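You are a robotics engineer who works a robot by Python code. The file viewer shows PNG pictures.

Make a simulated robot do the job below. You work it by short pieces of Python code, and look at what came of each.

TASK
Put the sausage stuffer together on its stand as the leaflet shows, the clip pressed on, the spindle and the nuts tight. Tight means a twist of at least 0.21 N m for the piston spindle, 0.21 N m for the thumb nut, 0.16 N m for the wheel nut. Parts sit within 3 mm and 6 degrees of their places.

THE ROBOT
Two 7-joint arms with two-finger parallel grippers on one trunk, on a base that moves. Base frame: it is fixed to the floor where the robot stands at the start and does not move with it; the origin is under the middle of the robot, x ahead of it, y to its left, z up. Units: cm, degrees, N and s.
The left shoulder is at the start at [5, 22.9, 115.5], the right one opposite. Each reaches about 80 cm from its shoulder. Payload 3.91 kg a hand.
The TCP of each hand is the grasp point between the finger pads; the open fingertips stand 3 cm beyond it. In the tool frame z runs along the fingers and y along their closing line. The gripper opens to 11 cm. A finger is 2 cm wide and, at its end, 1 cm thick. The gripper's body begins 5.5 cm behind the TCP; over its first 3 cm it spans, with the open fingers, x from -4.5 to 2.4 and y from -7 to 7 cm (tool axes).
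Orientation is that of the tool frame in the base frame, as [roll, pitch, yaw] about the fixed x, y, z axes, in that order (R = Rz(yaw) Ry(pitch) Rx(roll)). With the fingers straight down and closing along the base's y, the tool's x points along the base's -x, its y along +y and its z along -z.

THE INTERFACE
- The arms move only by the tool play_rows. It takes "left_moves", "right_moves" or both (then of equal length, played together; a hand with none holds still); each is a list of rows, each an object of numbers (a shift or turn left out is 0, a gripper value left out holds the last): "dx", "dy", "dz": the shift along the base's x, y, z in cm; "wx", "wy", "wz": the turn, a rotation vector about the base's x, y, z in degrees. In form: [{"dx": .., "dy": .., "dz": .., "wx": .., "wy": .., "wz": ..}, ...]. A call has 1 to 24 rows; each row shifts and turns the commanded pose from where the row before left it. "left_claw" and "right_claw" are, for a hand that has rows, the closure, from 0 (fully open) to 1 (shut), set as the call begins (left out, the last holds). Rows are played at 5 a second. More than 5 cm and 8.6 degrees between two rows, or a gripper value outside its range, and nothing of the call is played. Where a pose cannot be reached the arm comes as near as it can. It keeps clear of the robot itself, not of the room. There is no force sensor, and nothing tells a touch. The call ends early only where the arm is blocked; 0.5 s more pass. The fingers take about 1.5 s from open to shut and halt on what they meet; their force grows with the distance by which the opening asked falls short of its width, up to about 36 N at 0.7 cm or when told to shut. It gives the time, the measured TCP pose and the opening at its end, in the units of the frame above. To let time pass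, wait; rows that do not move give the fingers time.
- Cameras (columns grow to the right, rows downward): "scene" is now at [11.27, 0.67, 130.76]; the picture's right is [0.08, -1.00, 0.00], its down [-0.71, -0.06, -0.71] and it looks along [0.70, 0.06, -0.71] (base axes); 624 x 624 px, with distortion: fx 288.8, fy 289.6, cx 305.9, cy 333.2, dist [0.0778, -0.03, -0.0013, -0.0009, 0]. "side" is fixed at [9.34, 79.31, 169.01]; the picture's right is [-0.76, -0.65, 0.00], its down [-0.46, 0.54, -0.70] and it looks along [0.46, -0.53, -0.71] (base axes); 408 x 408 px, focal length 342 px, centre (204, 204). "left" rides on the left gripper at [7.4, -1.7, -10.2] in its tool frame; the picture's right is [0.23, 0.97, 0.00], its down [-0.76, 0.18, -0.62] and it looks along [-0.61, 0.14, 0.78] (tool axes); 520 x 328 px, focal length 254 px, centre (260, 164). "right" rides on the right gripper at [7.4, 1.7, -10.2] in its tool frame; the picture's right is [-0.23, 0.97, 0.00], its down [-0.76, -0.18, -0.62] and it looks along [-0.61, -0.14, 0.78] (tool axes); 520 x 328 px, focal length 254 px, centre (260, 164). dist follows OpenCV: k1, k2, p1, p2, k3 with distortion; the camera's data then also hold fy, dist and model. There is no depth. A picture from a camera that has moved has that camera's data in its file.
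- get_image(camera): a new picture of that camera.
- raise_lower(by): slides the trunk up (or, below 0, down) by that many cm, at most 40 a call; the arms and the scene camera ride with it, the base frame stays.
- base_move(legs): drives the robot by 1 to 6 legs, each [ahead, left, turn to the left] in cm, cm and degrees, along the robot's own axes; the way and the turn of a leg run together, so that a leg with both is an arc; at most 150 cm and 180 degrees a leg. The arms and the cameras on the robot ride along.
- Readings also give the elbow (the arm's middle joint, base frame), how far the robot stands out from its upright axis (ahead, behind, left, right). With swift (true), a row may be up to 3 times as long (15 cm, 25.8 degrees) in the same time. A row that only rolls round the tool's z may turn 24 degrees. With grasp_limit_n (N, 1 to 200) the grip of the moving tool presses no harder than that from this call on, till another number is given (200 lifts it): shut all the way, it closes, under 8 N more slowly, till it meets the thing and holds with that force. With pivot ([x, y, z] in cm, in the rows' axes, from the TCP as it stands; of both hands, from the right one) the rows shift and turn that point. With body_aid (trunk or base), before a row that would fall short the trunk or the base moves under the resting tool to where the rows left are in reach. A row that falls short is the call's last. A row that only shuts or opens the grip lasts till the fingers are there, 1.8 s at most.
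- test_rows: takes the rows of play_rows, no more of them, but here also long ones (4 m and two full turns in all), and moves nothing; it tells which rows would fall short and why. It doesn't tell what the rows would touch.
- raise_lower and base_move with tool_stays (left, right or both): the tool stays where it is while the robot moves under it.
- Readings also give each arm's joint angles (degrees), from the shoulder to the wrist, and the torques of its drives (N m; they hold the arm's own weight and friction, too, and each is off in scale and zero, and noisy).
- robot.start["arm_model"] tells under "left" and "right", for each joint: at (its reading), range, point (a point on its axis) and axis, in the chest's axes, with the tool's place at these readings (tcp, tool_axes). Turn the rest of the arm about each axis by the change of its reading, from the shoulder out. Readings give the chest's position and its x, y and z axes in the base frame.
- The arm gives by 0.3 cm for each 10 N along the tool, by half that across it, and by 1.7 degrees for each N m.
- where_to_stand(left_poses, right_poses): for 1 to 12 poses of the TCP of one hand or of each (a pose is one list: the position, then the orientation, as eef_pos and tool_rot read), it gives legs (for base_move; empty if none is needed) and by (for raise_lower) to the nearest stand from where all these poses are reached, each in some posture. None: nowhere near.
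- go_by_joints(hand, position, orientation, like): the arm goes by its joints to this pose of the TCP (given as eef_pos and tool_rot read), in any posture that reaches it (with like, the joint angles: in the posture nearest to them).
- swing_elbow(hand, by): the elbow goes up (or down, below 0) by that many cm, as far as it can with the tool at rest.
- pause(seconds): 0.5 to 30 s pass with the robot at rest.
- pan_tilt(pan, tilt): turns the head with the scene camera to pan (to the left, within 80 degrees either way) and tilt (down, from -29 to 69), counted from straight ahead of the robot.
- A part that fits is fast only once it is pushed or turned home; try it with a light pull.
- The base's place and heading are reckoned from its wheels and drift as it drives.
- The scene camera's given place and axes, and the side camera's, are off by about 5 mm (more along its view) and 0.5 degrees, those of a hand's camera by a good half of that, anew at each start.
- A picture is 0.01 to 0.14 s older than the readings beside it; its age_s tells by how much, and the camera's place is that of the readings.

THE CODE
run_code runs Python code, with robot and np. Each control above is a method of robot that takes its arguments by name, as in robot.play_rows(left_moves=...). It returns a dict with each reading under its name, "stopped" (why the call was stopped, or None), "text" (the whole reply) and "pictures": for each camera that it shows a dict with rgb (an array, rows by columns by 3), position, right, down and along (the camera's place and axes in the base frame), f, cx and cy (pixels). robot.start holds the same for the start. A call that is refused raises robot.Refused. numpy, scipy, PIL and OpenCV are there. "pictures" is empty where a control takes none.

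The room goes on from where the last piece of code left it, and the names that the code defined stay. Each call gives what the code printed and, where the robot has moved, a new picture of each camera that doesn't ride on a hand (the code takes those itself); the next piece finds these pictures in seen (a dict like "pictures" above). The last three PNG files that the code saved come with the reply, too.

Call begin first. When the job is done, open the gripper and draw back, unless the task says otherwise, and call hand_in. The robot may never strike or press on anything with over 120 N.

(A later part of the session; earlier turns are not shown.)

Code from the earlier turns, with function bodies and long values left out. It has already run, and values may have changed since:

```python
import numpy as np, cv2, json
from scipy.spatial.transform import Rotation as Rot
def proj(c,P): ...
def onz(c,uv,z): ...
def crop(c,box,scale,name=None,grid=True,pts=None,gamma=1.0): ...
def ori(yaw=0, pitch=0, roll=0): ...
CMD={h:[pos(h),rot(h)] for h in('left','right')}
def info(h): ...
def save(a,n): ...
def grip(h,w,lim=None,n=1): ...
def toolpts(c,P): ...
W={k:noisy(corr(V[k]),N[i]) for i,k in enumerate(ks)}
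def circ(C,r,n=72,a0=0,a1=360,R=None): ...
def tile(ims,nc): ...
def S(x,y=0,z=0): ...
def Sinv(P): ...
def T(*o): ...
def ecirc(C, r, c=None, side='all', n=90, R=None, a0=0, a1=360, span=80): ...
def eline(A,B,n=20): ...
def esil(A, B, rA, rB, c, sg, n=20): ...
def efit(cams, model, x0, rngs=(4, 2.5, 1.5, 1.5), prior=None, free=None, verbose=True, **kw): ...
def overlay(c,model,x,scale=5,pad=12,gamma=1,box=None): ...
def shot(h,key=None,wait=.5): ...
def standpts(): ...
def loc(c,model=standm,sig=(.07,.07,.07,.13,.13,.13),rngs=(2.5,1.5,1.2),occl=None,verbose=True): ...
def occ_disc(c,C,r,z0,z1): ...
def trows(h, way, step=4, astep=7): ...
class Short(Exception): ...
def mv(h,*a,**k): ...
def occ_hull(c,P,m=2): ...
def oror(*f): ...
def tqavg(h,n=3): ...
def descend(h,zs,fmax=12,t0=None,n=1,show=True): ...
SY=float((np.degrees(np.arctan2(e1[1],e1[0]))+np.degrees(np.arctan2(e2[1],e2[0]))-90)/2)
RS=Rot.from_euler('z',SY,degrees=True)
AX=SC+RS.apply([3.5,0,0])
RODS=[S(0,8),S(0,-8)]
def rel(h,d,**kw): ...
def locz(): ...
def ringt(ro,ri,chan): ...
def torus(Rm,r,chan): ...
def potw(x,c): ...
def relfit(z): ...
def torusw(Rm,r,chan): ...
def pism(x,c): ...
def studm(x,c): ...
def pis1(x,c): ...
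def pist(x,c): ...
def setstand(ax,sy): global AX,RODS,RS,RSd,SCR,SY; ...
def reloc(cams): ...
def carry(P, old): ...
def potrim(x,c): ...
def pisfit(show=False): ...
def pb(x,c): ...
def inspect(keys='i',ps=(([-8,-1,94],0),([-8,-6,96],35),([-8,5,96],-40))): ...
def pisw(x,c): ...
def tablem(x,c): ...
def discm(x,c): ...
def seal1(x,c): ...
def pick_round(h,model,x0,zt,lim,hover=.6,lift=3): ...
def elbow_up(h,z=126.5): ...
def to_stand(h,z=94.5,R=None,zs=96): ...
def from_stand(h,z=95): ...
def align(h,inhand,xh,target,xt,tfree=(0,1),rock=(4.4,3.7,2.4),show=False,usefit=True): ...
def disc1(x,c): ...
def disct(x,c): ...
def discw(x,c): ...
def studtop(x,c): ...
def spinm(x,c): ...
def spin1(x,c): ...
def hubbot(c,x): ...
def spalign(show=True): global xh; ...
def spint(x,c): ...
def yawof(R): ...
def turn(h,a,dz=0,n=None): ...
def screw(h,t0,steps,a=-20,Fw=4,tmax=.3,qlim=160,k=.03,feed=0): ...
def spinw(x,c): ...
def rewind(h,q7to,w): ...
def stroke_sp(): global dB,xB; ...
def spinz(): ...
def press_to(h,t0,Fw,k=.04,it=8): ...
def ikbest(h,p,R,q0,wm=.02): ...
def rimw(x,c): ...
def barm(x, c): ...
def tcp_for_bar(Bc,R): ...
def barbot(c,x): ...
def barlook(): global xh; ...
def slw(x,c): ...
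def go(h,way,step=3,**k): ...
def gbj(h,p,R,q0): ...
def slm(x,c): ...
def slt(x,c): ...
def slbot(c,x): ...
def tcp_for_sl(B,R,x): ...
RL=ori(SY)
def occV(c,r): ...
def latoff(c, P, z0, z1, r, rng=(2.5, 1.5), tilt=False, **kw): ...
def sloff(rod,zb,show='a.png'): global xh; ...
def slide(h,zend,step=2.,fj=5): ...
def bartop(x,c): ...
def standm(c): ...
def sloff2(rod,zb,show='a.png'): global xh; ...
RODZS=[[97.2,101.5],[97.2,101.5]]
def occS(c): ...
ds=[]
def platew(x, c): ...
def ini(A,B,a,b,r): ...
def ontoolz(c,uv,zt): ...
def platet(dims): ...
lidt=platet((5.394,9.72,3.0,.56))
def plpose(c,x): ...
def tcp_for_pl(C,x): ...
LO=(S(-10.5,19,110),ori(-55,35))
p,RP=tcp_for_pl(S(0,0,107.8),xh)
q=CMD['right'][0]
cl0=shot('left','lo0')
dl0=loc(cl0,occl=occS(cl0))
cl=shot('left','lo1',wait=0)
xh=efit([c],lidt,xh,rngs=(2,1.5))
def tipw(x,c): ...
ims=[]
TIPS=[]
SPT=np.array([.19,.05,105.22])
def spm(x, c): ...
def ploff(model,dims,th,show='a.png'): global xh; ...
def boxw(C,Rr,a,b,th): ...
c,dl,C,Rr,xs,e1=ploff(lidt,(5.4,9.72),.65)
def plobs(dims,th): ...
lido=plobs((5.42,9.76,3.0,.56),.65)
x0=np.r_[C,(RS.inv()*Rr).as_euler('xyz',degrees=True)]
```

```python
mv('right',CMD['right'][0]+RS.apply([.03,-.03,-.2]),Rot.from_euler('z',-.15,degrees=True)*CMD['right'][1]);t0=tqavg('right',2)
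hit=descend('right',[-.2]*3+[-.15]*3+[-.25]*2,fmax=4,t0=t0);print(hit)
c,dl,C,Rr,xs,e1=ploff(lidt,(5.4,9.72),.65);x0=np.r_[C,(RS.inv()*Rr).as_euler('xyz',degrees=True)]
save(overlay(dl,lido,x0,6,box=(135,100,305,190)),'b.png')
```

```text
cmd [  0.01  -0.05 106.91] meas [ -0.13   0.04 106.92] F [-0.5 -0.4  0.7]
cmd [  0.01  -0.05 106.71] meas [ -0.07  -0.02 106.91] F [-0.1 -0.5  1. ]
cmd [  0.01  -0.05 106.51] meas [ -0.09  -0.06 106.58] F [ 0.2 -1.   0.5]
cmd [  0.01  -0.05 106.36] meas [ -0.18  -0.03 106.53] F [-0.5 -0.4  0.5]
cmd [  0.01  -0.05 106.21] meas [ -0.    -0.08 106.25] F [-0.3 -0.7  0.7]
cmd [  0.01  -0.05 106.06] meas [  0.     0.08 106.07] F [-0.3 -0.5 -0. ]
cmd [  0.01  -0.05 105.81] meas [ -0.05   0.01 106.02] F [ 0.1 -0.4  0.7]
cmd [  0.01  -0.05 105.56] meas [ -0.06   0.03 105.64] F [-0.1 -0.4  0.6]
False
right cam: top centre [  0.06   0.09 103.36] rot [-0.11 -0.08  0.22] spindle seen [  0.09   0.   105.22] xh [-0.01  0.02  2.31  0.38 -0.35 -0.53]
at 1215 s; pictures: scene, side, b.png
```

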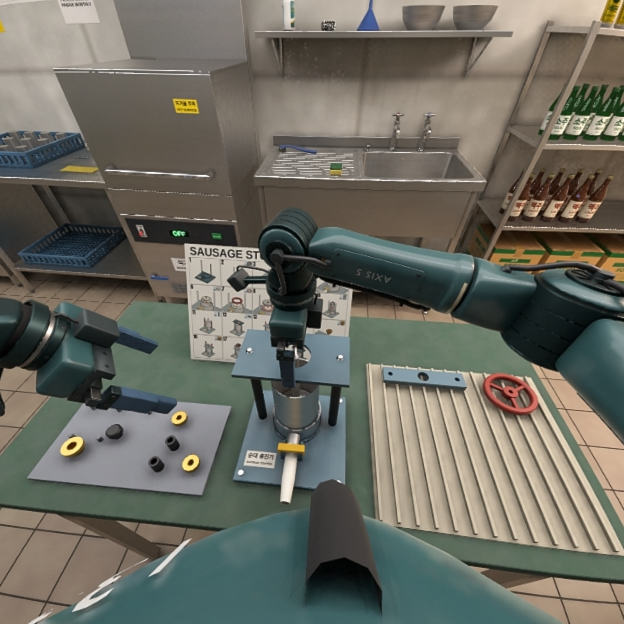

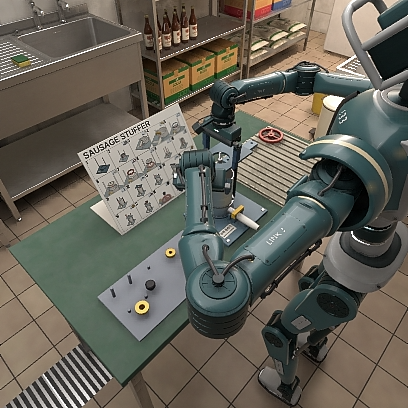

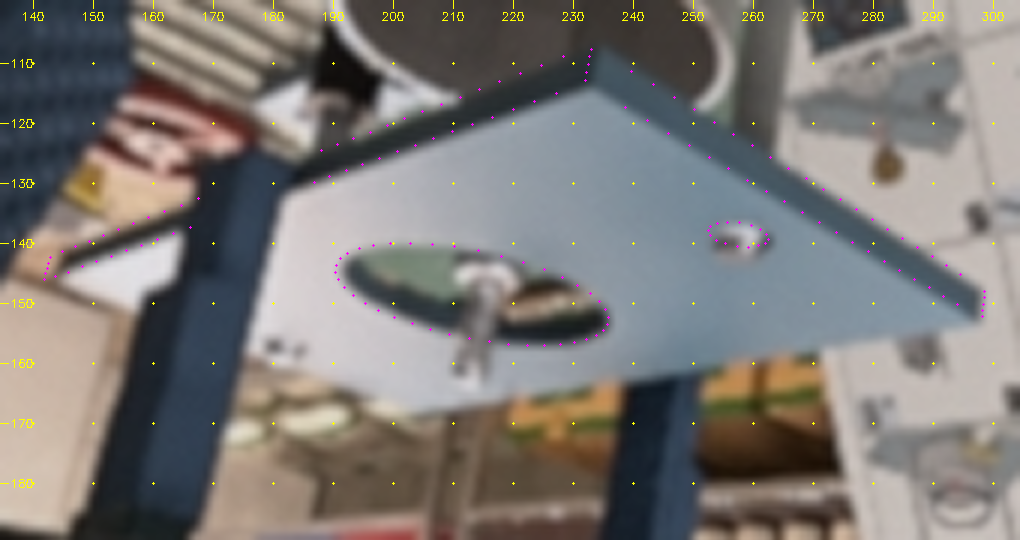

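```python
rel('right',RS.apply([-.02,-.03,0]))
hit=descend('right',[-.3]*6+[-.6]*6,fmax=5,t0=t0);print(hit)
if not hit:
    t0=tqavg('right',2);hit=descend('right',[-.15]*8,fmax=5,t0=t0);print(hit)
c=shot('right');xh=efit([c],lidt,xh,rngs=(2,1.5));C,Rr=plpose(c,xh);print(Sinv(C));cl=shot('left',wait=0)
save(tile([crop(c,(100,20,420,230),3),crop(cl,(135,20,335,170),4.2)],2),'a.png')
```

```text
cmd [ -0.01  -0.08 105.26] meas [ -0.07  -0.04 105.37] F [ 0.2 -0.5  0.8]
cmd [ -0.01  -0.08 104.96] meas [  0.02  -0.09 105.06] F [-0.5 -0.7  0.6]
cmd [ -0.01  -0.08 104.66] meas [ -0.1   -0.01 104.81] F [ 0.2 -1.1  1.3]
cmd [ -0.01  -0.08 104.36] meas [ -0.3   -0.03 104.57] F [-0.3 -0.5  0.2]
cmd [ -0.01  -0.08 104.06] meas [ -0.06  -0.1  104.17] F [-0.3 -0.6  0.5]
cmd [ -0.01  -0.08 103.76] meas [  0.05  -0.03 103.94] F [-0.1 -0.8  0.9]
cmd [ -0.01  -0.08 103.16] meas [ -0.03  -0.03 103.29] F [ 0.  -0.8  1.2]
cmd [ -0.01  -0.08 102.56] meas [  0.03  -0.09 102.68] F [-0.  -0.8 -0.3]
cmd [ -0.01  -0.08 101.96] meas [ -0.07  -0.2  102.1 ] F [-0.2 -0.6  1.3]
cmd [ -0.01  -0.08 101.36] meas [ -0.06  -0.12 101.45] F [ 1.4 -0.6  0.1]
cmd [ -0.01  -0.08 100.76] meas [ -0.07  -0.05 100.94] F [ 0.3 -1.8  0.7]
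cmd [ -0.01  -0.08 100.16] meas [ -0.08  -0.07 100.31] F [ 1.1 -0.5 -0. ]
False
cmd [ -0.01  -0.08 100.01] meas [ -0.09  -0.05 100.1 ] F [-0.4 -0.7  1.2]
cmd [-0.01 -0.08 99.86] meas [  0.13   0.07 100.05] F [-0.5 -0.7  1.8]
cmd [-0.01 -0.08 99.71] meas [-0.   -0.07 99.85] F [-0.6 -0.7  1.3]
cmd [-0.01 -0.08 99.56] meas [-0.08 -0.08 99.77] F [ 0.3 -0.2  4.1]
cmd [-0.01 -0.08 99.41] meas [-0.07 -0.08 99.75] F [-0.4 -0.3  6. ]
True
fit [-0.005, 0.009, 2.302, 0.33, -0.409, -0.432] n 99 med 0.15
[-0.08 -0.07 97.47]
at 1225 s; pictures: scene, side, a.png
```

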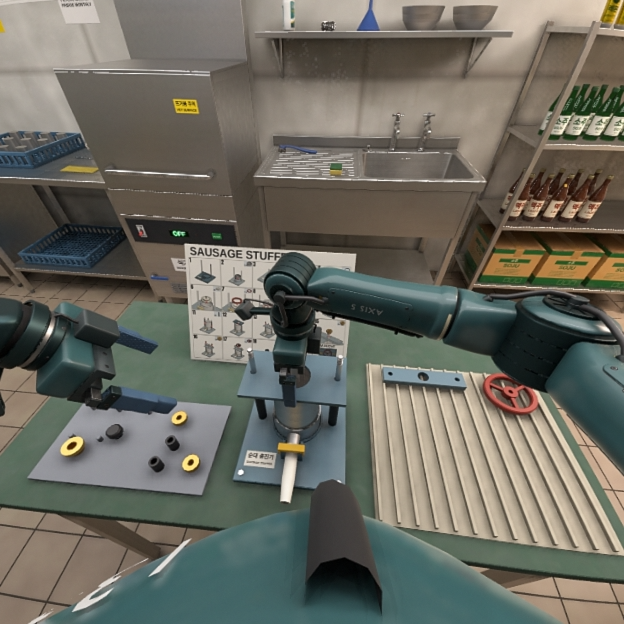

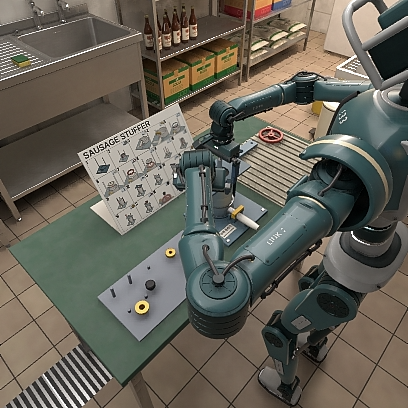

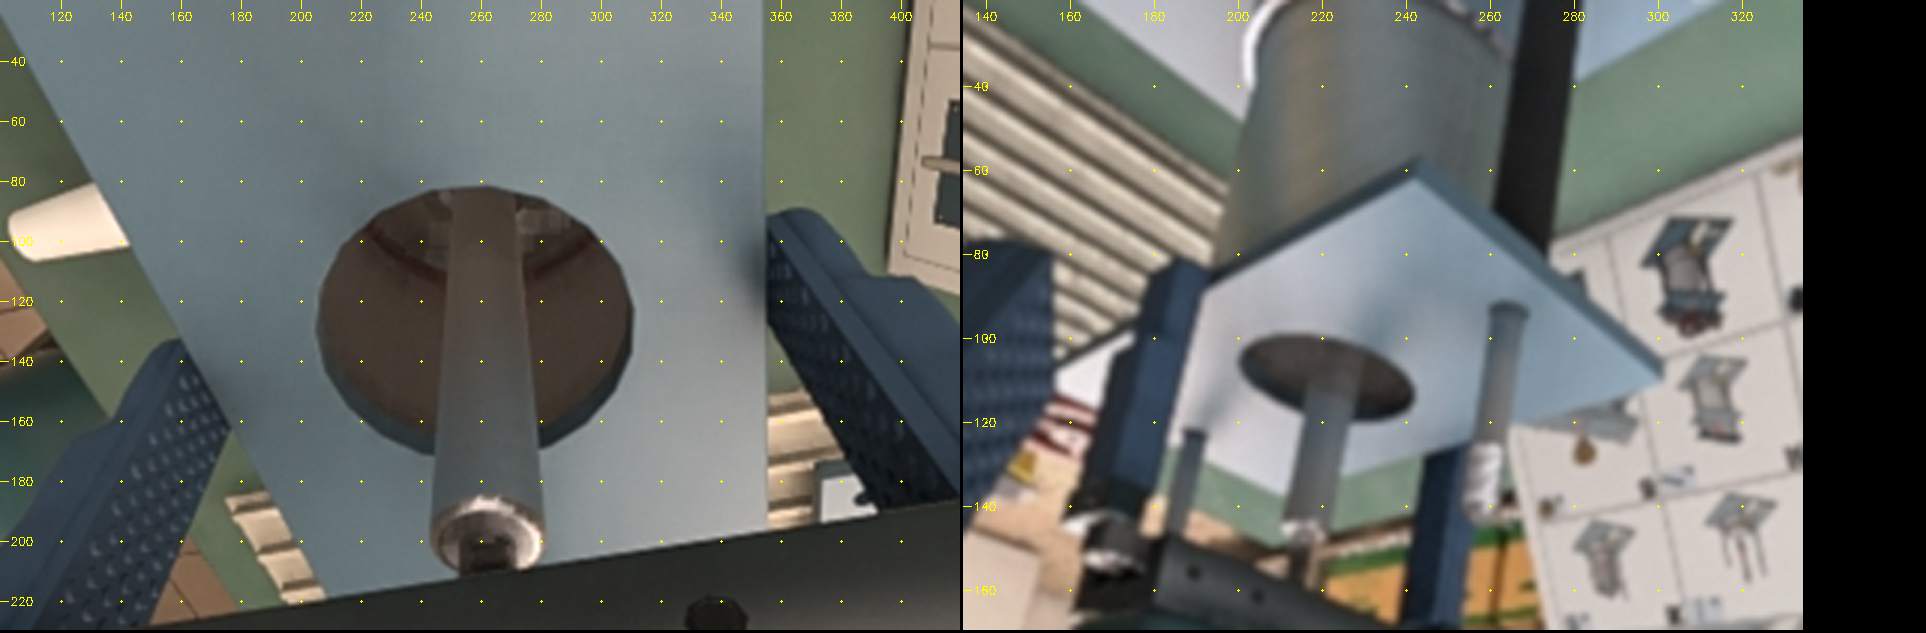

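```python
rel('right',[0,0,.2]);print(grip('right',11,n=4))
c=shot('right');x_=efit([c],lidt,xh,rngs=(2,1.5));print(Sinv(plpose(c,x_)[0]))
rel('right',[0,0,1.2],step=.3)
c=shot('right');x_=efit([c],lidt,x_+[0,0,1.1,0,0,0],rngs=(4,2,1.5));print(Sinv(plpose(c,x_)[0]))
p=CMD['right'][0];go('right',[([p[0],p[1],111],RP)],step=2.5)
c=shot('right','p5');d=loc(c,occl=oror(occS(c),occ_hull(c,boxw(S(0,0,97.4),RS,5.5,9.8,.7))))
LID=efit([d],platew,[*S(0,0,97.4),SY,5.42,9.76,3,.56,8],rngs=(3,2,1.5),free=[0,1,2,3]);print(Sinv(LID[:3]),LID[3]-SY)
cl=shot('left',wait=0)
save(tile([overlay(d,platew,LID,3,box=(100,0,420,230)),crop(cl,(135,20,335,170),4.2)],2),'b.png')
```

```text
11.01
fit [-0.007, 0.03, 2.314, 0.615, -0.469, -0.793] n 98 med 0.16
[-0.06 -0.04 97.51]
fit [-0.036, 0.039, 3.466, 0.618, -0.478, -0.833] n 109 med 0.16
[-0.03 -0.03 97.47]
loc [ 0.02  0.04  0.    0.08  0.05 -0.06] n 41 scr 1 tcp [ -0.08   0.17 111.13]
fit [61.107, 11.096, 97.433, -2.496, 5.42, 9.76, 3.0, 0.56, 8.0] n 124 med 0.14
[-0.06  0.04 97.43] -0.25566805431140827
at 1232 s; pictures: scene, side, b.png
```

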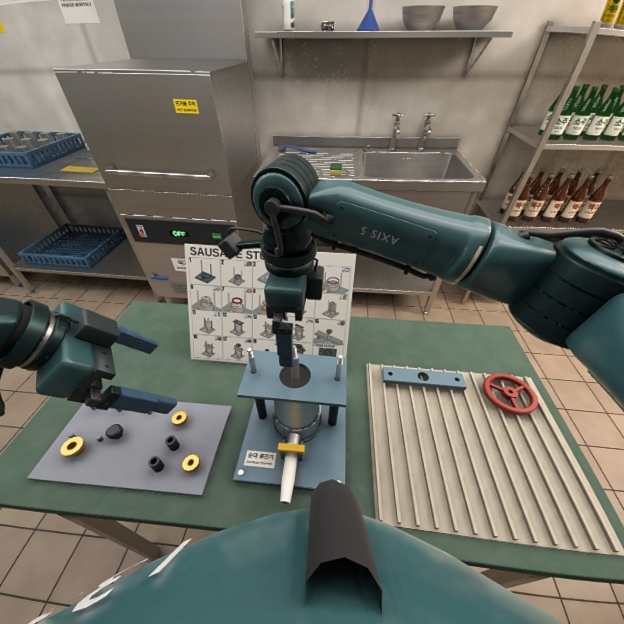

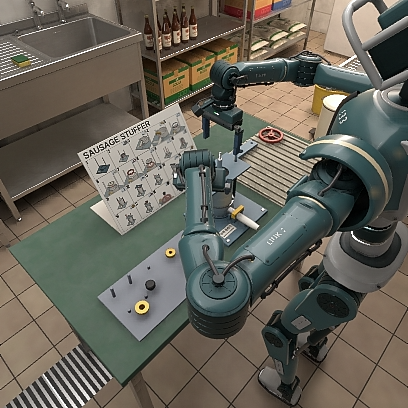

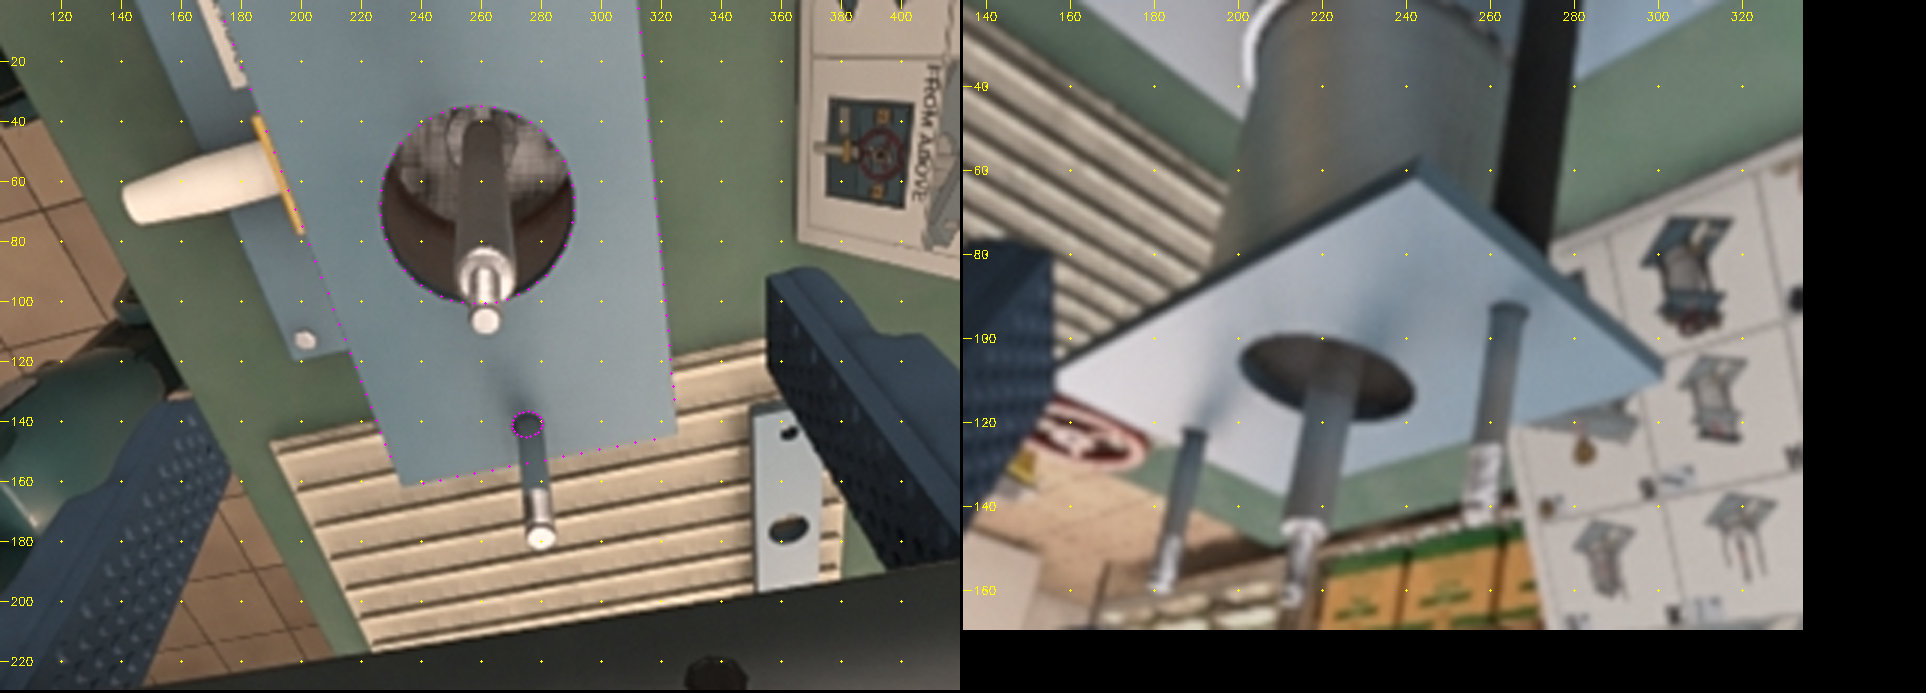

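```python
RO=ori(246,-84);PO=S(-8,-22,106)
go('right',[(S(-2,-22,111),ori(262,-20)),(PO,RO)])
go('left',[(S(-10,30,110),ori(-25,10)),([55,35,96],ori(0))]);shot('left','n0')
go('left',[([53,39,93],ori(-60))]);shot('left','n1')
go('left',[([55,52,93],ori(0))]);shot('left','n2')
go('left',[([54,50,92],ori(-70))]);shot('left','n3');info('left')
save(tile([crop(W[k],(0,0,520,240),1.5) for k in('n0','n1','n2','n3')],2),'a.png')
```

```text
left [53.93 50.07 92.22] [-179.9    0.   110.1] w 10.99 q [75.8, 80.4, -101.9, 101.6, 82.0, -65.3, -46.3] tq [7.91, 2.88, 5.96, 0.55, -0.04, -0.11, 0.0]
at 1248 s; pictures: scene, side, a.png
```

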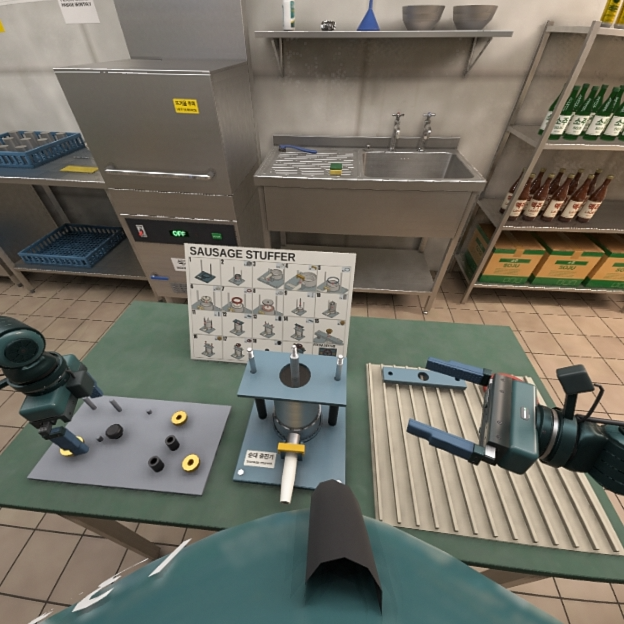

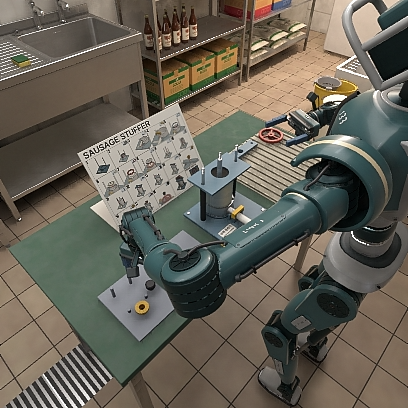

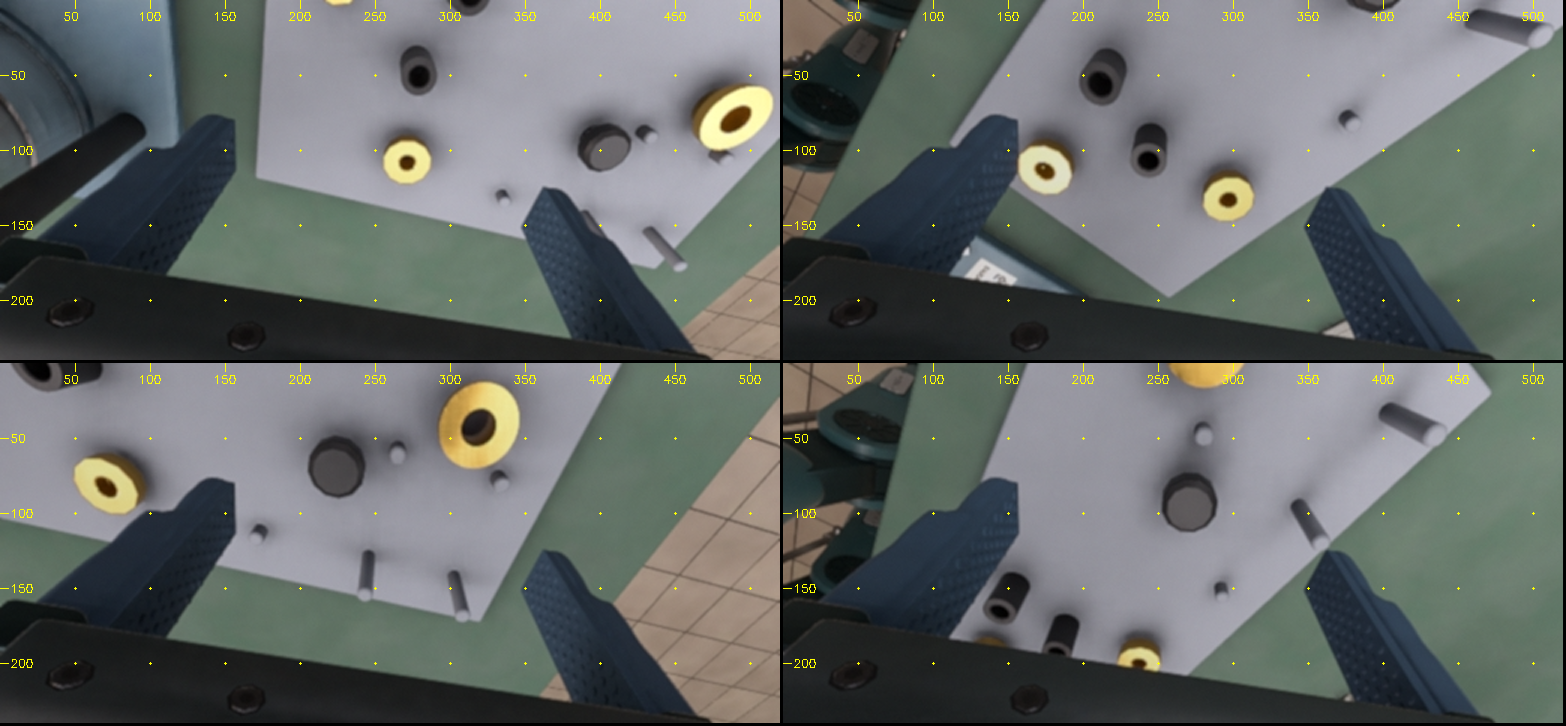

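```python
SP1,e=T(('n0',(279.5,51)),('n1',(244,106.5)),('n3',(183,192)));print(SP1,e)
SP2,e=T(('n1',(211.5,56)),('n3',(145,165.5)));print(SP2,e)
TN1,e=T(('n0',(271.5,108)),('n1',(297,133)),('n2',(71,82.5)));print(TN1,e)
TN2=onz(W['n1'],(174.5,113.5),TN1[2]);print(TN2)
BU,e=T(('n0',(490,78.5)),('n2',(319,42)));print(BU,e)
WN,e=T(('n0',(404,100)),('n2',(224.5,72)),('n3',(270.5,96)));print(WN,e)
xs1=efit([W['n0'],W['n1']],slw,[*SP1,.98,.58],rngs=(3,2,1.5));xs2=efit([W['n1'],W['n3']],slw,[*SP2,.98,.58],rngs=(3,2,1.5))
save(tile([overlay(W['n0'],slw,xs1,6),overlay(W['n1'],slw,xs1,6),overlay(W['n1'],slw,xs2,6),overlay(W['n3'],slw,xs2,6)],4),'a.png')
```

```text
[53.61 36.37 83.69] [1.0, 0.5, 0.4]
[49.39 37.76 83.77] [0.2, 0.1]
[59.21 37.24 82.45] [0.4, 1.3, 1.1]
[50.   31.17 82.45]
[51.59 55.65 82.97] [0.6, 0.7]
[55.31 49.3  82.92] [0.5, 1.0, 1.5]
fit [53.571, 36.328, 83.759, 0.987, 0.559] n 190 med 0.28
fit [49.341, 37.746, 83.834, 0.964, 0.556] n 169 med 0.25
at 1248 s; pictures: a.png
```

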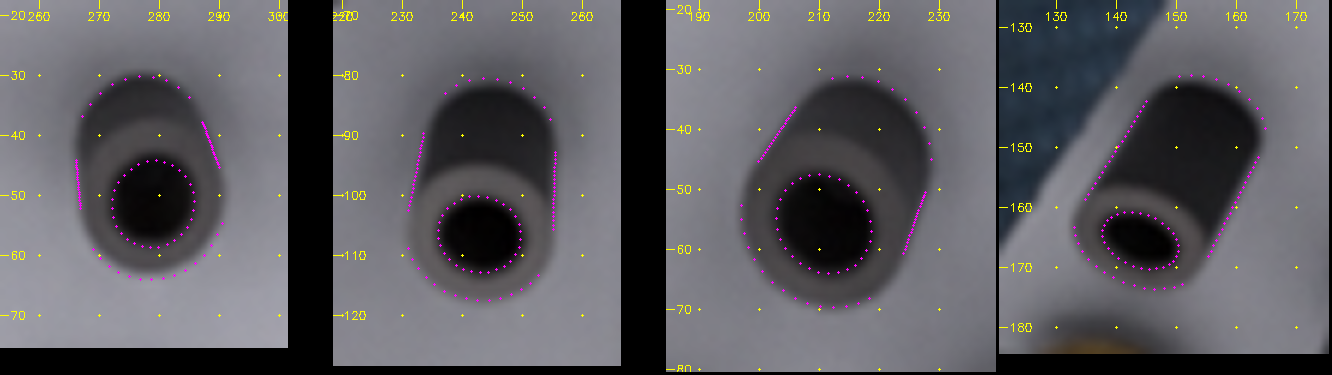

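```python
SLL=3.08
def lidm(c):
    out=platew(LID,c)[:5]
    for r,zz in zip(RODS,RODZS):
        if zz: out+=[esil(r+[0,0,zz[0]],r+[0,0,zz[1]],.475,.475,c,sg,12) for sg in(-1,1)]
    return out
RODZS=[[98,101.4],[98,101.4]]
def loc2(c,extra=None,verbose=False,**k):
    occ=oror(occ_disc(c,AX,.9,97,105.3),*(extra or []))
    return loc(c,model=lidm,occl=occ,verbose=verbose,**k)
go('left',[([54,42,95],ori(-30)),([xs1[0],xs1[1],90],ori(0))]);grip('left',3.6)
c=pick_round('left',slm,xs1,1.2,200,lift=6)
xh=efit([c],slt,[0,0,1.2,0,0],rngs=(3,2,1.5),prior=[.2,.2,.2,.3,.3]);info('left')
p=CMD['left'][0]
go('left',[([p[0],p[1],111],ori(0)),(S(-5,10,111),RL),(S(-5,-8,111),RL),(tcp_for_sl(S(0,-8,104.7),RL,xh),RL)])
def spoff(rod,zb,rp=.96,model=None,bot=None,show='a.png',hz=2.0):
    global xh
    model=model or slt;bot=bot or slbot
    cl=shot('left');xh=efit([cl],model,xh,rngs=(2,1.5),verbose=False,prior=[.1,.1,.1,.2,.2]);B0=bot(cl,xh)[0]
    dl=loc2(cl,[occ_disc(cl,B0,2.,B0[2],B0[2]+3)]);B=bot(dl,xh)[0]
    cr=shot('right',wait=0);dr=loc2(cr,[occ_disc(cr,B0,3,B0[2],B0[2]+10)])
    a2,r2,n2,m2=latoff(dr,rod,101.9,103.6,.46);b2,rb,_,m3=latoff(dr,rod,zb+.05,zb+hz*.6,rp,rng=(3,2,1.5))
    v=(rod-dl['position'])[:2];v/=np.linalg.norm(v);n1=np.array([-v[1],v[0],0])
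    o1=(B-rod)@n1;o2=b2-a2;e=np.linalg.solve(np.array([n1[:2],n2[:2]]),[o1,o2])
    print('B(left)',Sinv(B),'n',np.round(dl['n'],2),'| right: rod',round(a2,2),round(r2,2),'part',round(b2,2),round(rb,2),'off',RS.inv().apply([*e,0]),'xh',np.round(xh,2))
    if show:
        u=proj(dr,rod+[0,0,103.75]);save(tile([overlay(dl,lambda x,c:lidm(c)+model(xh,c),None,4,box=(180,0,380,170)),overlay(dr,lambda x,c:m2+m3,None,7,box=(u[0]-45,u[1]-50,u[0]+45,u[1]+45))],2),show)
    return np.r_[e,0],B-rod
e,e0=spoff(RODS[1],104.7)
```

```text
[-0.2  -0.04  6.59]
[-0.04 -0.03  3.44]
[ 0.1  -0.16  1.28] [-0.3   0.12  1.07]
w 1.75
fit [0.068, -0.028, 1.089, -0.051, -1.627] n 42 med 0.24
left [53.41 36.34 90.72] [ 179.9   -0.1 -179.7] w 1.75 q [75.8, 66.6, -105.4, 113.4, 72.4, -66.8, 51.9] tq [8.89, 1.79, 5.6, 1.27, -0.01, -0.02, -0.03]
B(left) [ -0.03  -7.89 104.86] n [-0.   -0.03 -0.01 -0.08  0.84 -0.16] | right: rod 0.06 0.38 part 0.15 0.96 off [-0.06  0.1   0.  ] xh [ 0.08 -0.03  1.09 -0.04 -1.63]
at 1268 s; pictures: scene, side, a.png
```

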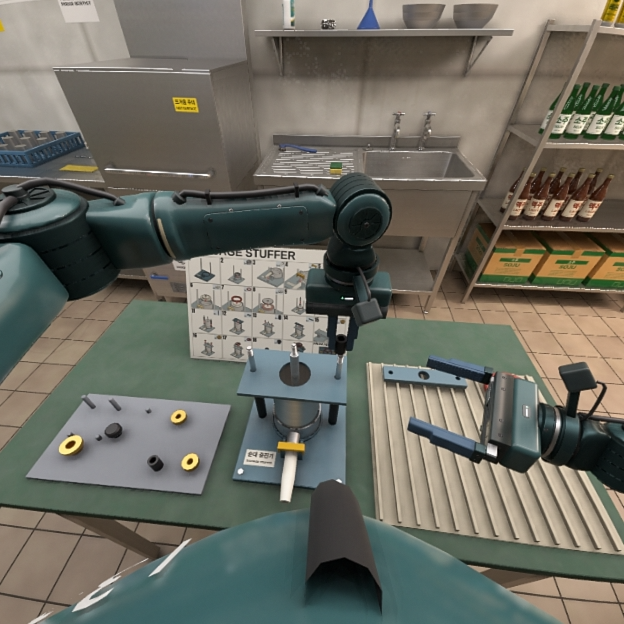

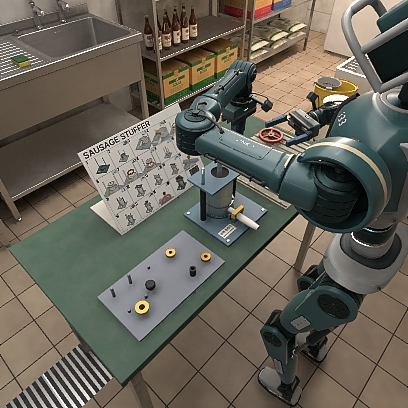

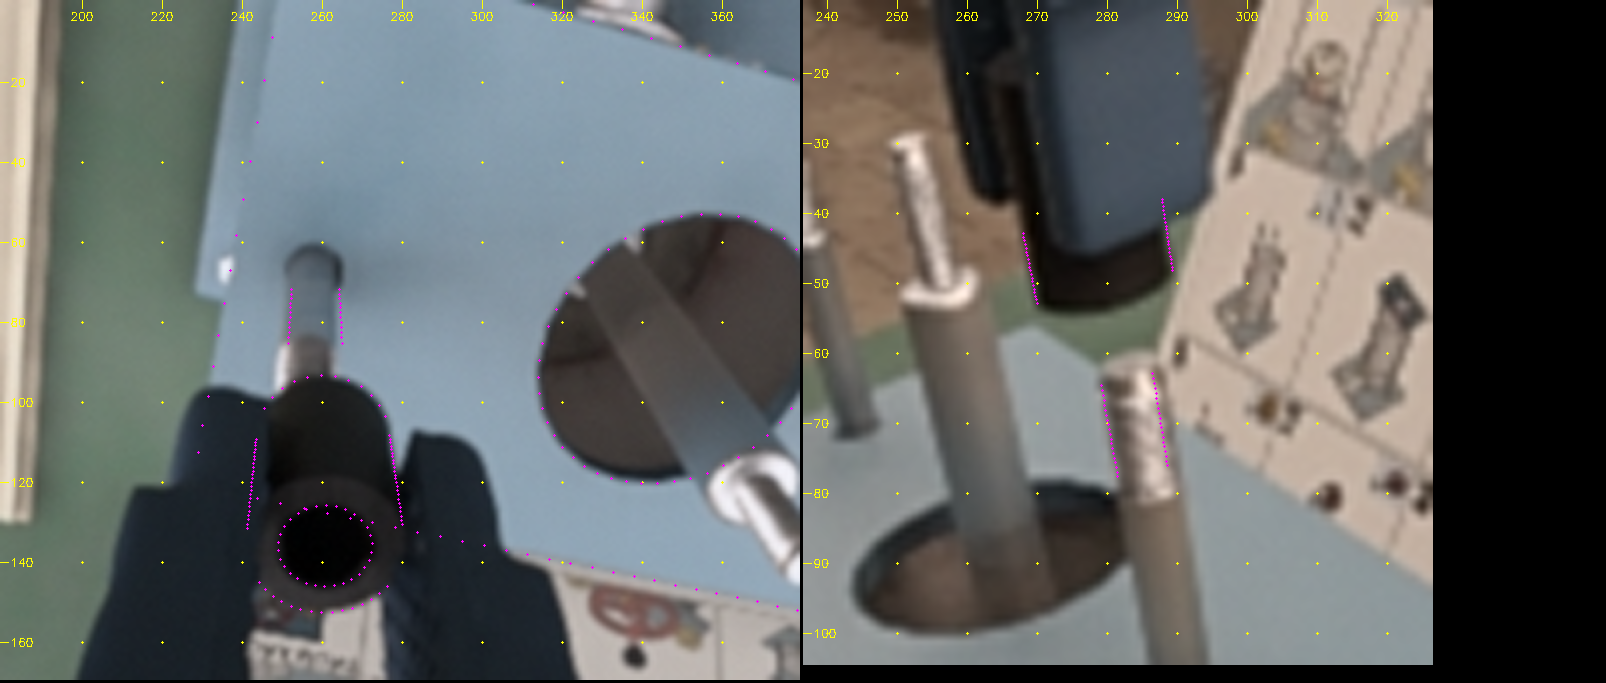

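```python
def spoff(rod,zb,rp=.96,model=None,bot=None,show='a.png',hz=2.0,zr=(98.2,101.2),rr=.475):
    global xh
    model=model or slt;bot=bot or slbot
    cl=shot('left');xh=efit([cl],model,xh,rngs=(2,1.5),verbose=False,prior=[.1,.1,.1,.2,.2]);B=bot(cl,xh)[0]
    cr=shot('right',wait=0)
    a1,r1,n1,m1=latoff(cl,rod,*zr,rr,rng=(4,2.5,1.5),thr=3)
    a2,r2,n2,m2=latoff(cr,rod,*zr,rr,rng=(4,2.5,1.5),thr=3);b2,rb,_,m3=latoff(cr,rod,zb+.05,zb+hz*.6,rp,rng=(4,2.5,1.5))
    o1=(B-rod)@n1-a1;o2=b2-a2;e=np.linalg.solve(np.array([n1[:2],n2[:2]]),[o1,o2])
    print('B(left)',Sinv(B),'rod',round(a1,2),round(r1,2),'| right: rod',round(a2,2),round(r2,2),'part',round(b2,2),round(rb,2),'off',RS.inv().apply([*e,0]),'xh',np.round(xh,2))
    if show:
        u=proj(cr,rod+[0,0,102.75]);save(tile([overlay(cl,lambda x,c:m1+model(xh,c),None,6,box=(210,40,310,160)),overlay(cr,lambda x,c:m2+m3,None,7,box=(u[0]-45,u[1]-50,u[0]+45,u[1]+50))],2),show)
    return np.r_[e,0]
e=spoff(RODS[1],104.7,show=None);rel('left',-e*.8+[0,0,-.5]);e=spoff(RODS[1],104.25)
```

```text
B(left) [  0.02  -7.86 104.88] rod -0.08 0.48 | right: rod -0.03 0.49 part 0.12 0.96 off [-0.08  0.2   0.  ] xh [ 0.08 -0.03  1.08 -0.04 -1.63]
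B(left) [ -0.05  -8.18 104.33] rod -0.24 0.48 | right: rod -0.04 0.49 part 0.04 0.97 off [-0.06  0.07  0.  ] xh [ 0.07 -0.02  1.09 -0.02 -1.64]
at 1269 s; pictures: scene, side, a.png
```

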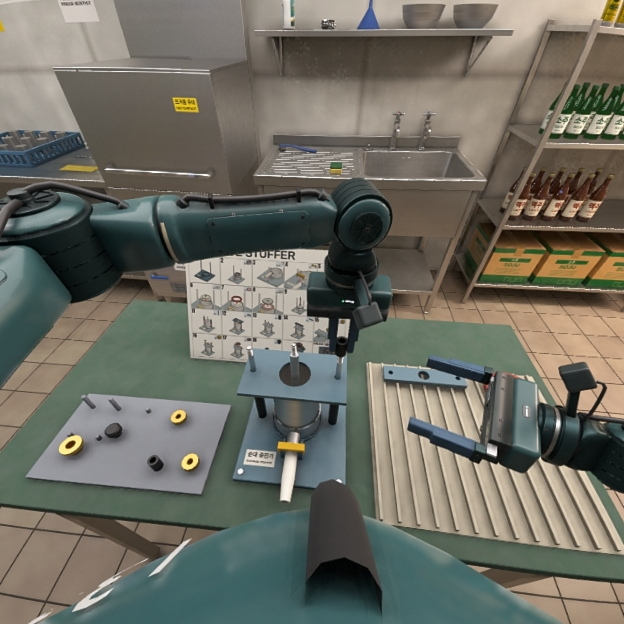

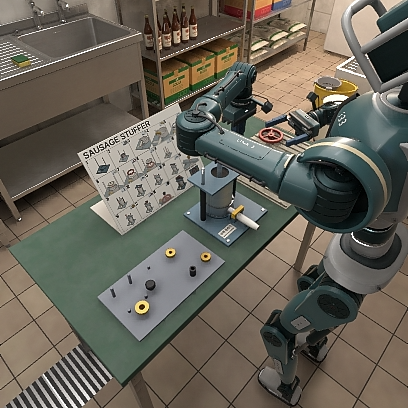

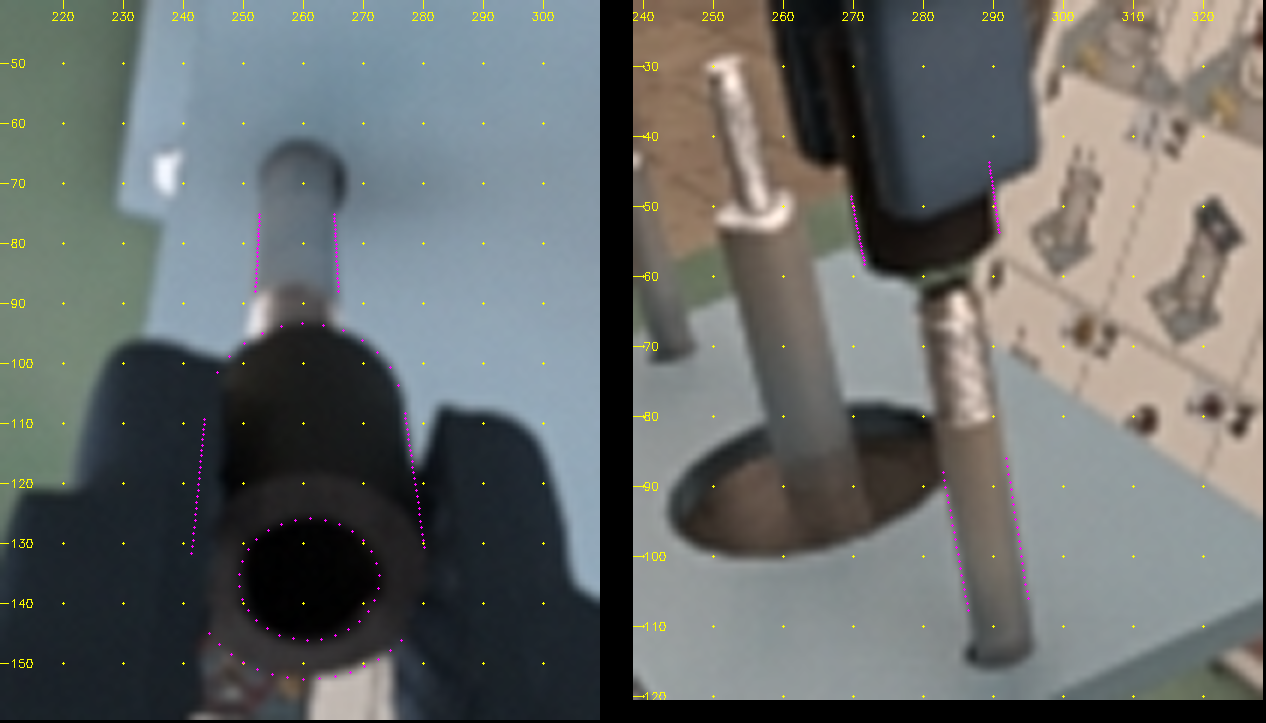

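```python
def put_spacer(rod,e):
    rel('left',-e*.7+[0,0,-.15]);e=spoff(rod,104.1,show=None)
    if np.linalg.norm(e)>.07: rel('left',-e*.6);e=spoff(rod,104.1,show=None)
    t0=tqavg('left',2)
    hit=descend('left',[-.2]*4+[-.4]*2+[-.5]*3+[-1]*3,fmax=4,t0=t0)
    if hit: raise Short('caught')
    t0=tqavg('left',2);hit=descend('left',[-.15]*8,fmax=3.5,t0=t0);print(hit)
    c=shot('left');print('bottom',Sinv(slbot(c,xh)[0]))
    if hit:
        rel('left',[0,0,.1]);print(grip('left',3.0,n=3))
        p=CMD['left'][0];go('left',[([p[0],p[1],111],RL)],step=2.5)
put_spacer(RODS[1],e)
cl=shot('left');cr=shot('right',wait=0)
save(tile([crop(cl,(180,0,400,200),4),crop(cr,(210,10,340,140),6)],2),'b.png')
```

```text
B(left) [ -0.1   -8.02 104.29] rod -0.01 0.49 | right: rod -0.04 0.49 part 0.02 0.96 off [-0.06 -0.    0.  ] xh [ 0.08 -0.03  1.08 -0.02 -1.64]
cmd [  0.09  -8.18 108.02] meas [ -0.09  -7.99 108.27] F [-0.4  0.3  1.4]
cmd [  0.09  -8.18 107.82] meas [  0.04  -7.99 108.08] F [-0.1  0.1  0.7]
cmd [  0.09  -8.18 107.62] meas [ -0.03  -8.05 107.83] F [-0.  -0.  -0.1]
cmd [  0.09  -8.18 107.42] meas [ -0.07  -8.06 107.43] F [-0.2  0.   0.5]
cmd [  0.09  -8.18 107.02] meas [ -0.11  -8.13 107.07] F [-0.3  0.1  0.6]
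cmd [  0.09  -8.18 106.62] meas [  0.08  -8.   106.66] F [-0.3  0.3  0.7]
cmd [  0.09  -8.18 106.12] meas [ -0.04  -8.14 106.11] F [-0.3  0.3  0.7]
cmd [  0.09  -8.18 105.62] meas [ -0.11  -8.1  105.83] F [ 1.6 -0.1  0.8]
cmd [  0.09  -8.18 105.12] meas [ -0.16  -8.13 105.27] F [1.4 0.2 2.3]
cmd [  0.09  -8.18 104.12] meas [ -0.09  -8.19 104.37] F [ 2.8 -0.1  1.2]
cmd [  0.09  -8.18 103.12] meas [ -0.17  -8.15 103.26] F [3.  1.2 1.9]
cmd [  0.09  -8.18 102.12] meas [ -0.08  -8.14 102.31] F [3.5 0.6 2. ]
cmd [  0.09  -8.18 101.97] meas [ -0.15  -8.14 102.29] F [-2.1  0.2 -0.4]
cmd [  0.09  -8.18 101.82] meas [ -0.    -8.07 101.98] F [-0.6 -0.1  0. ]
cmd [  0.09  -8.18 101.67] meas [ -0.13  -8.12 101.97] F [-2.6  0.  -0.1]
cmd [  0.09  -8.18 101.52] meas [ -0.07  -8.06 101.75] F [-2.3 -0.8 -0.2]
cmd [  0.09  -8.18 101.37] meas [ -0.07  -8.07 101.74] F [-3.6  0.1  4.7]
True
bottom [ 0.   -8.11 97.61]
2.95
at 1286 s; pictures: scene, side, b.png
```

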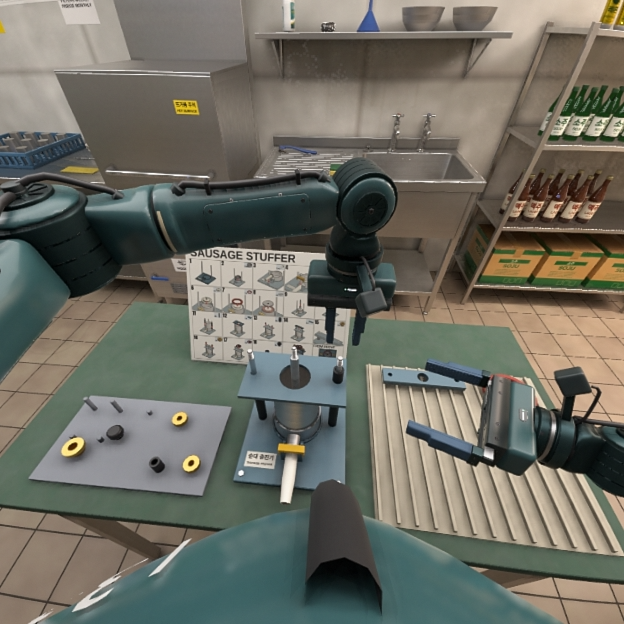

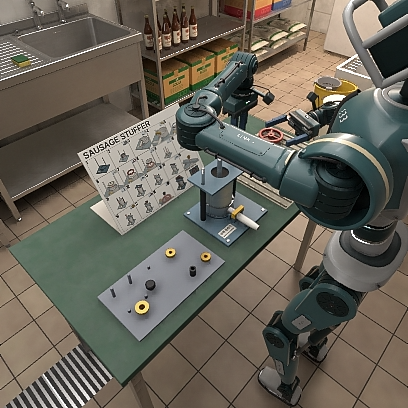

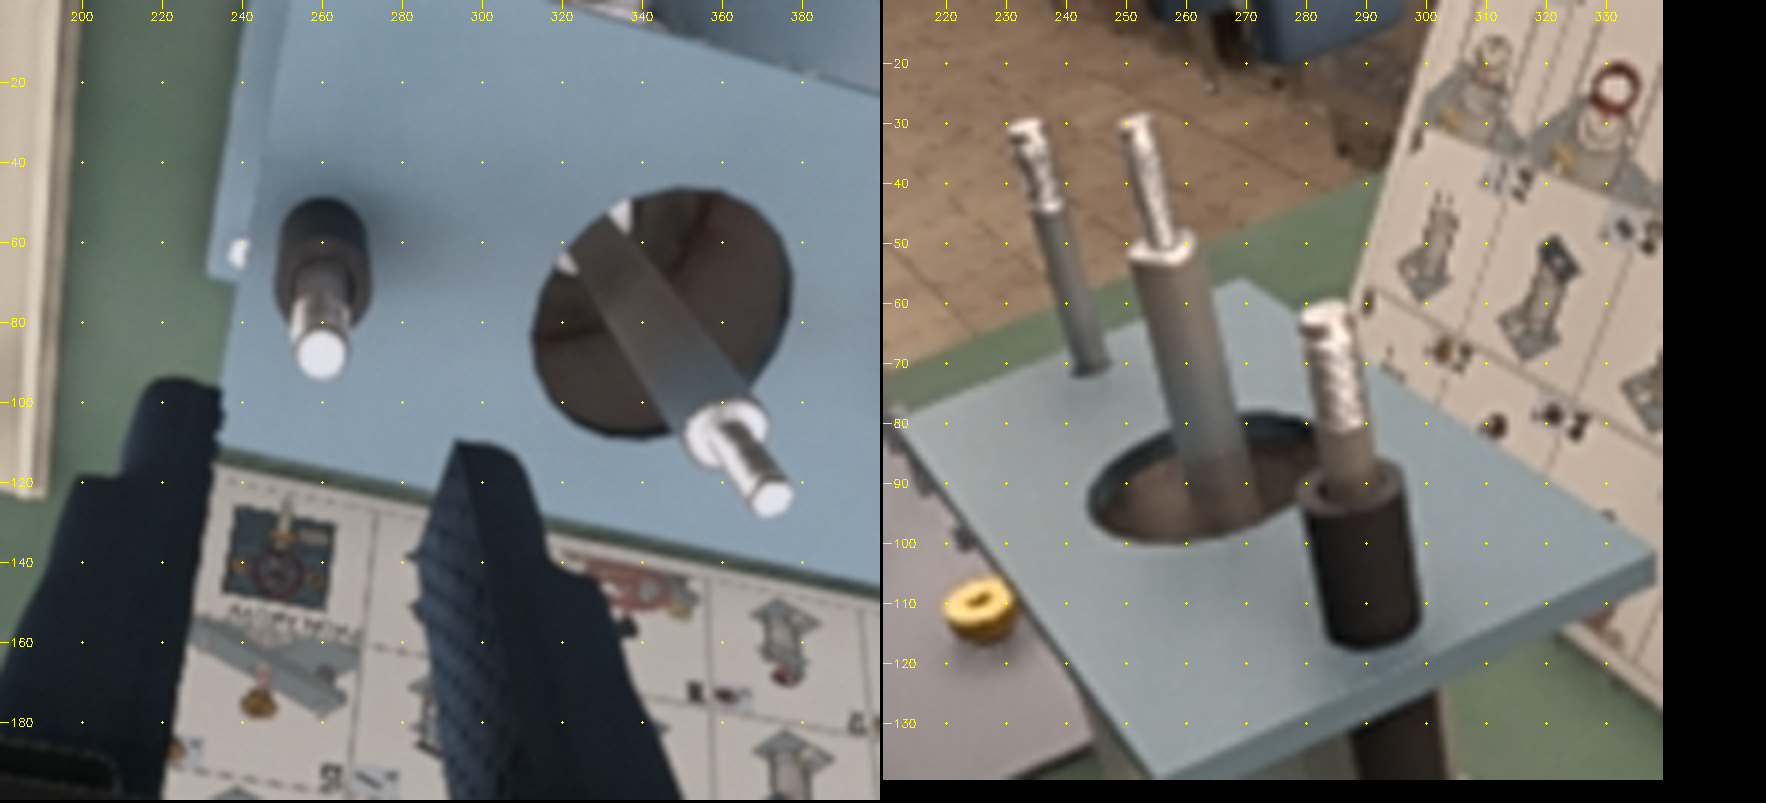

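```python
go('left',[(S(-4,14,111),RL),([50,36,106],ori(0)),([xs2[0],xs2[1],90],ori(0))],step=4);grip('left',3.6)
c=pick_round('left',slm,xs2,1.2,200,lift=6)
xh=efit([c],slt,[0,0,1.2,0,0],rngs=(3,2,1.5),prior=[.2,.2,.2,.3,.3]);info('left')
p=CMD['left'][0]
go('left',[([p[0],p[1],111],ori(0)),(S(-1,13,111),RL),(tcp_for_sl(S(0,8,104.7),RL,xh),RL)])
e=spoff(RODS[0],104.8,show=None);rel('left',-e*.8+[0,0,-.5]);e=spoff(RODS[0],104.3)
```

```text
[-0.13 -0.01  6.38]
[ 0.05 -0.03  3.55]
[ 0.01 -0.08  1.24] [-0.79  0.14  1.69]
w 1.77
fit [-0.066, 0.028, 1.383, 0.005, -0.081] n 46 med 0.16
left [49.31 37.53 90.98] [-179.7   -0.2  179.8] w 1.77 q [64.4, 74.4, -95.4, 120.7, 67.9, -68.2, 51.2] tq [7.68, 3.83, 5.44, 1.89, -0.03, -0.04, -0.06]
B(left) [ -0.16   8.19 104.87] rod -0.02 0.49 | right: rod -0.01 0.49 part 0.15 0.93 off [-0.1   0.22  0.  ] xh [-0.05  0.01  1.36 -0.   -0.1 ]
B(left) [  0.07   7.91 104.39] rod -0.13 0.48 | right: rod 0.27 0.21 part 0.04 0.93 off [0.26 0.09 0.  ] xh [-0.05  0.01  1.35 -0.02 -0.13]
at 1306 s; pictures: scene, side, a.png
```

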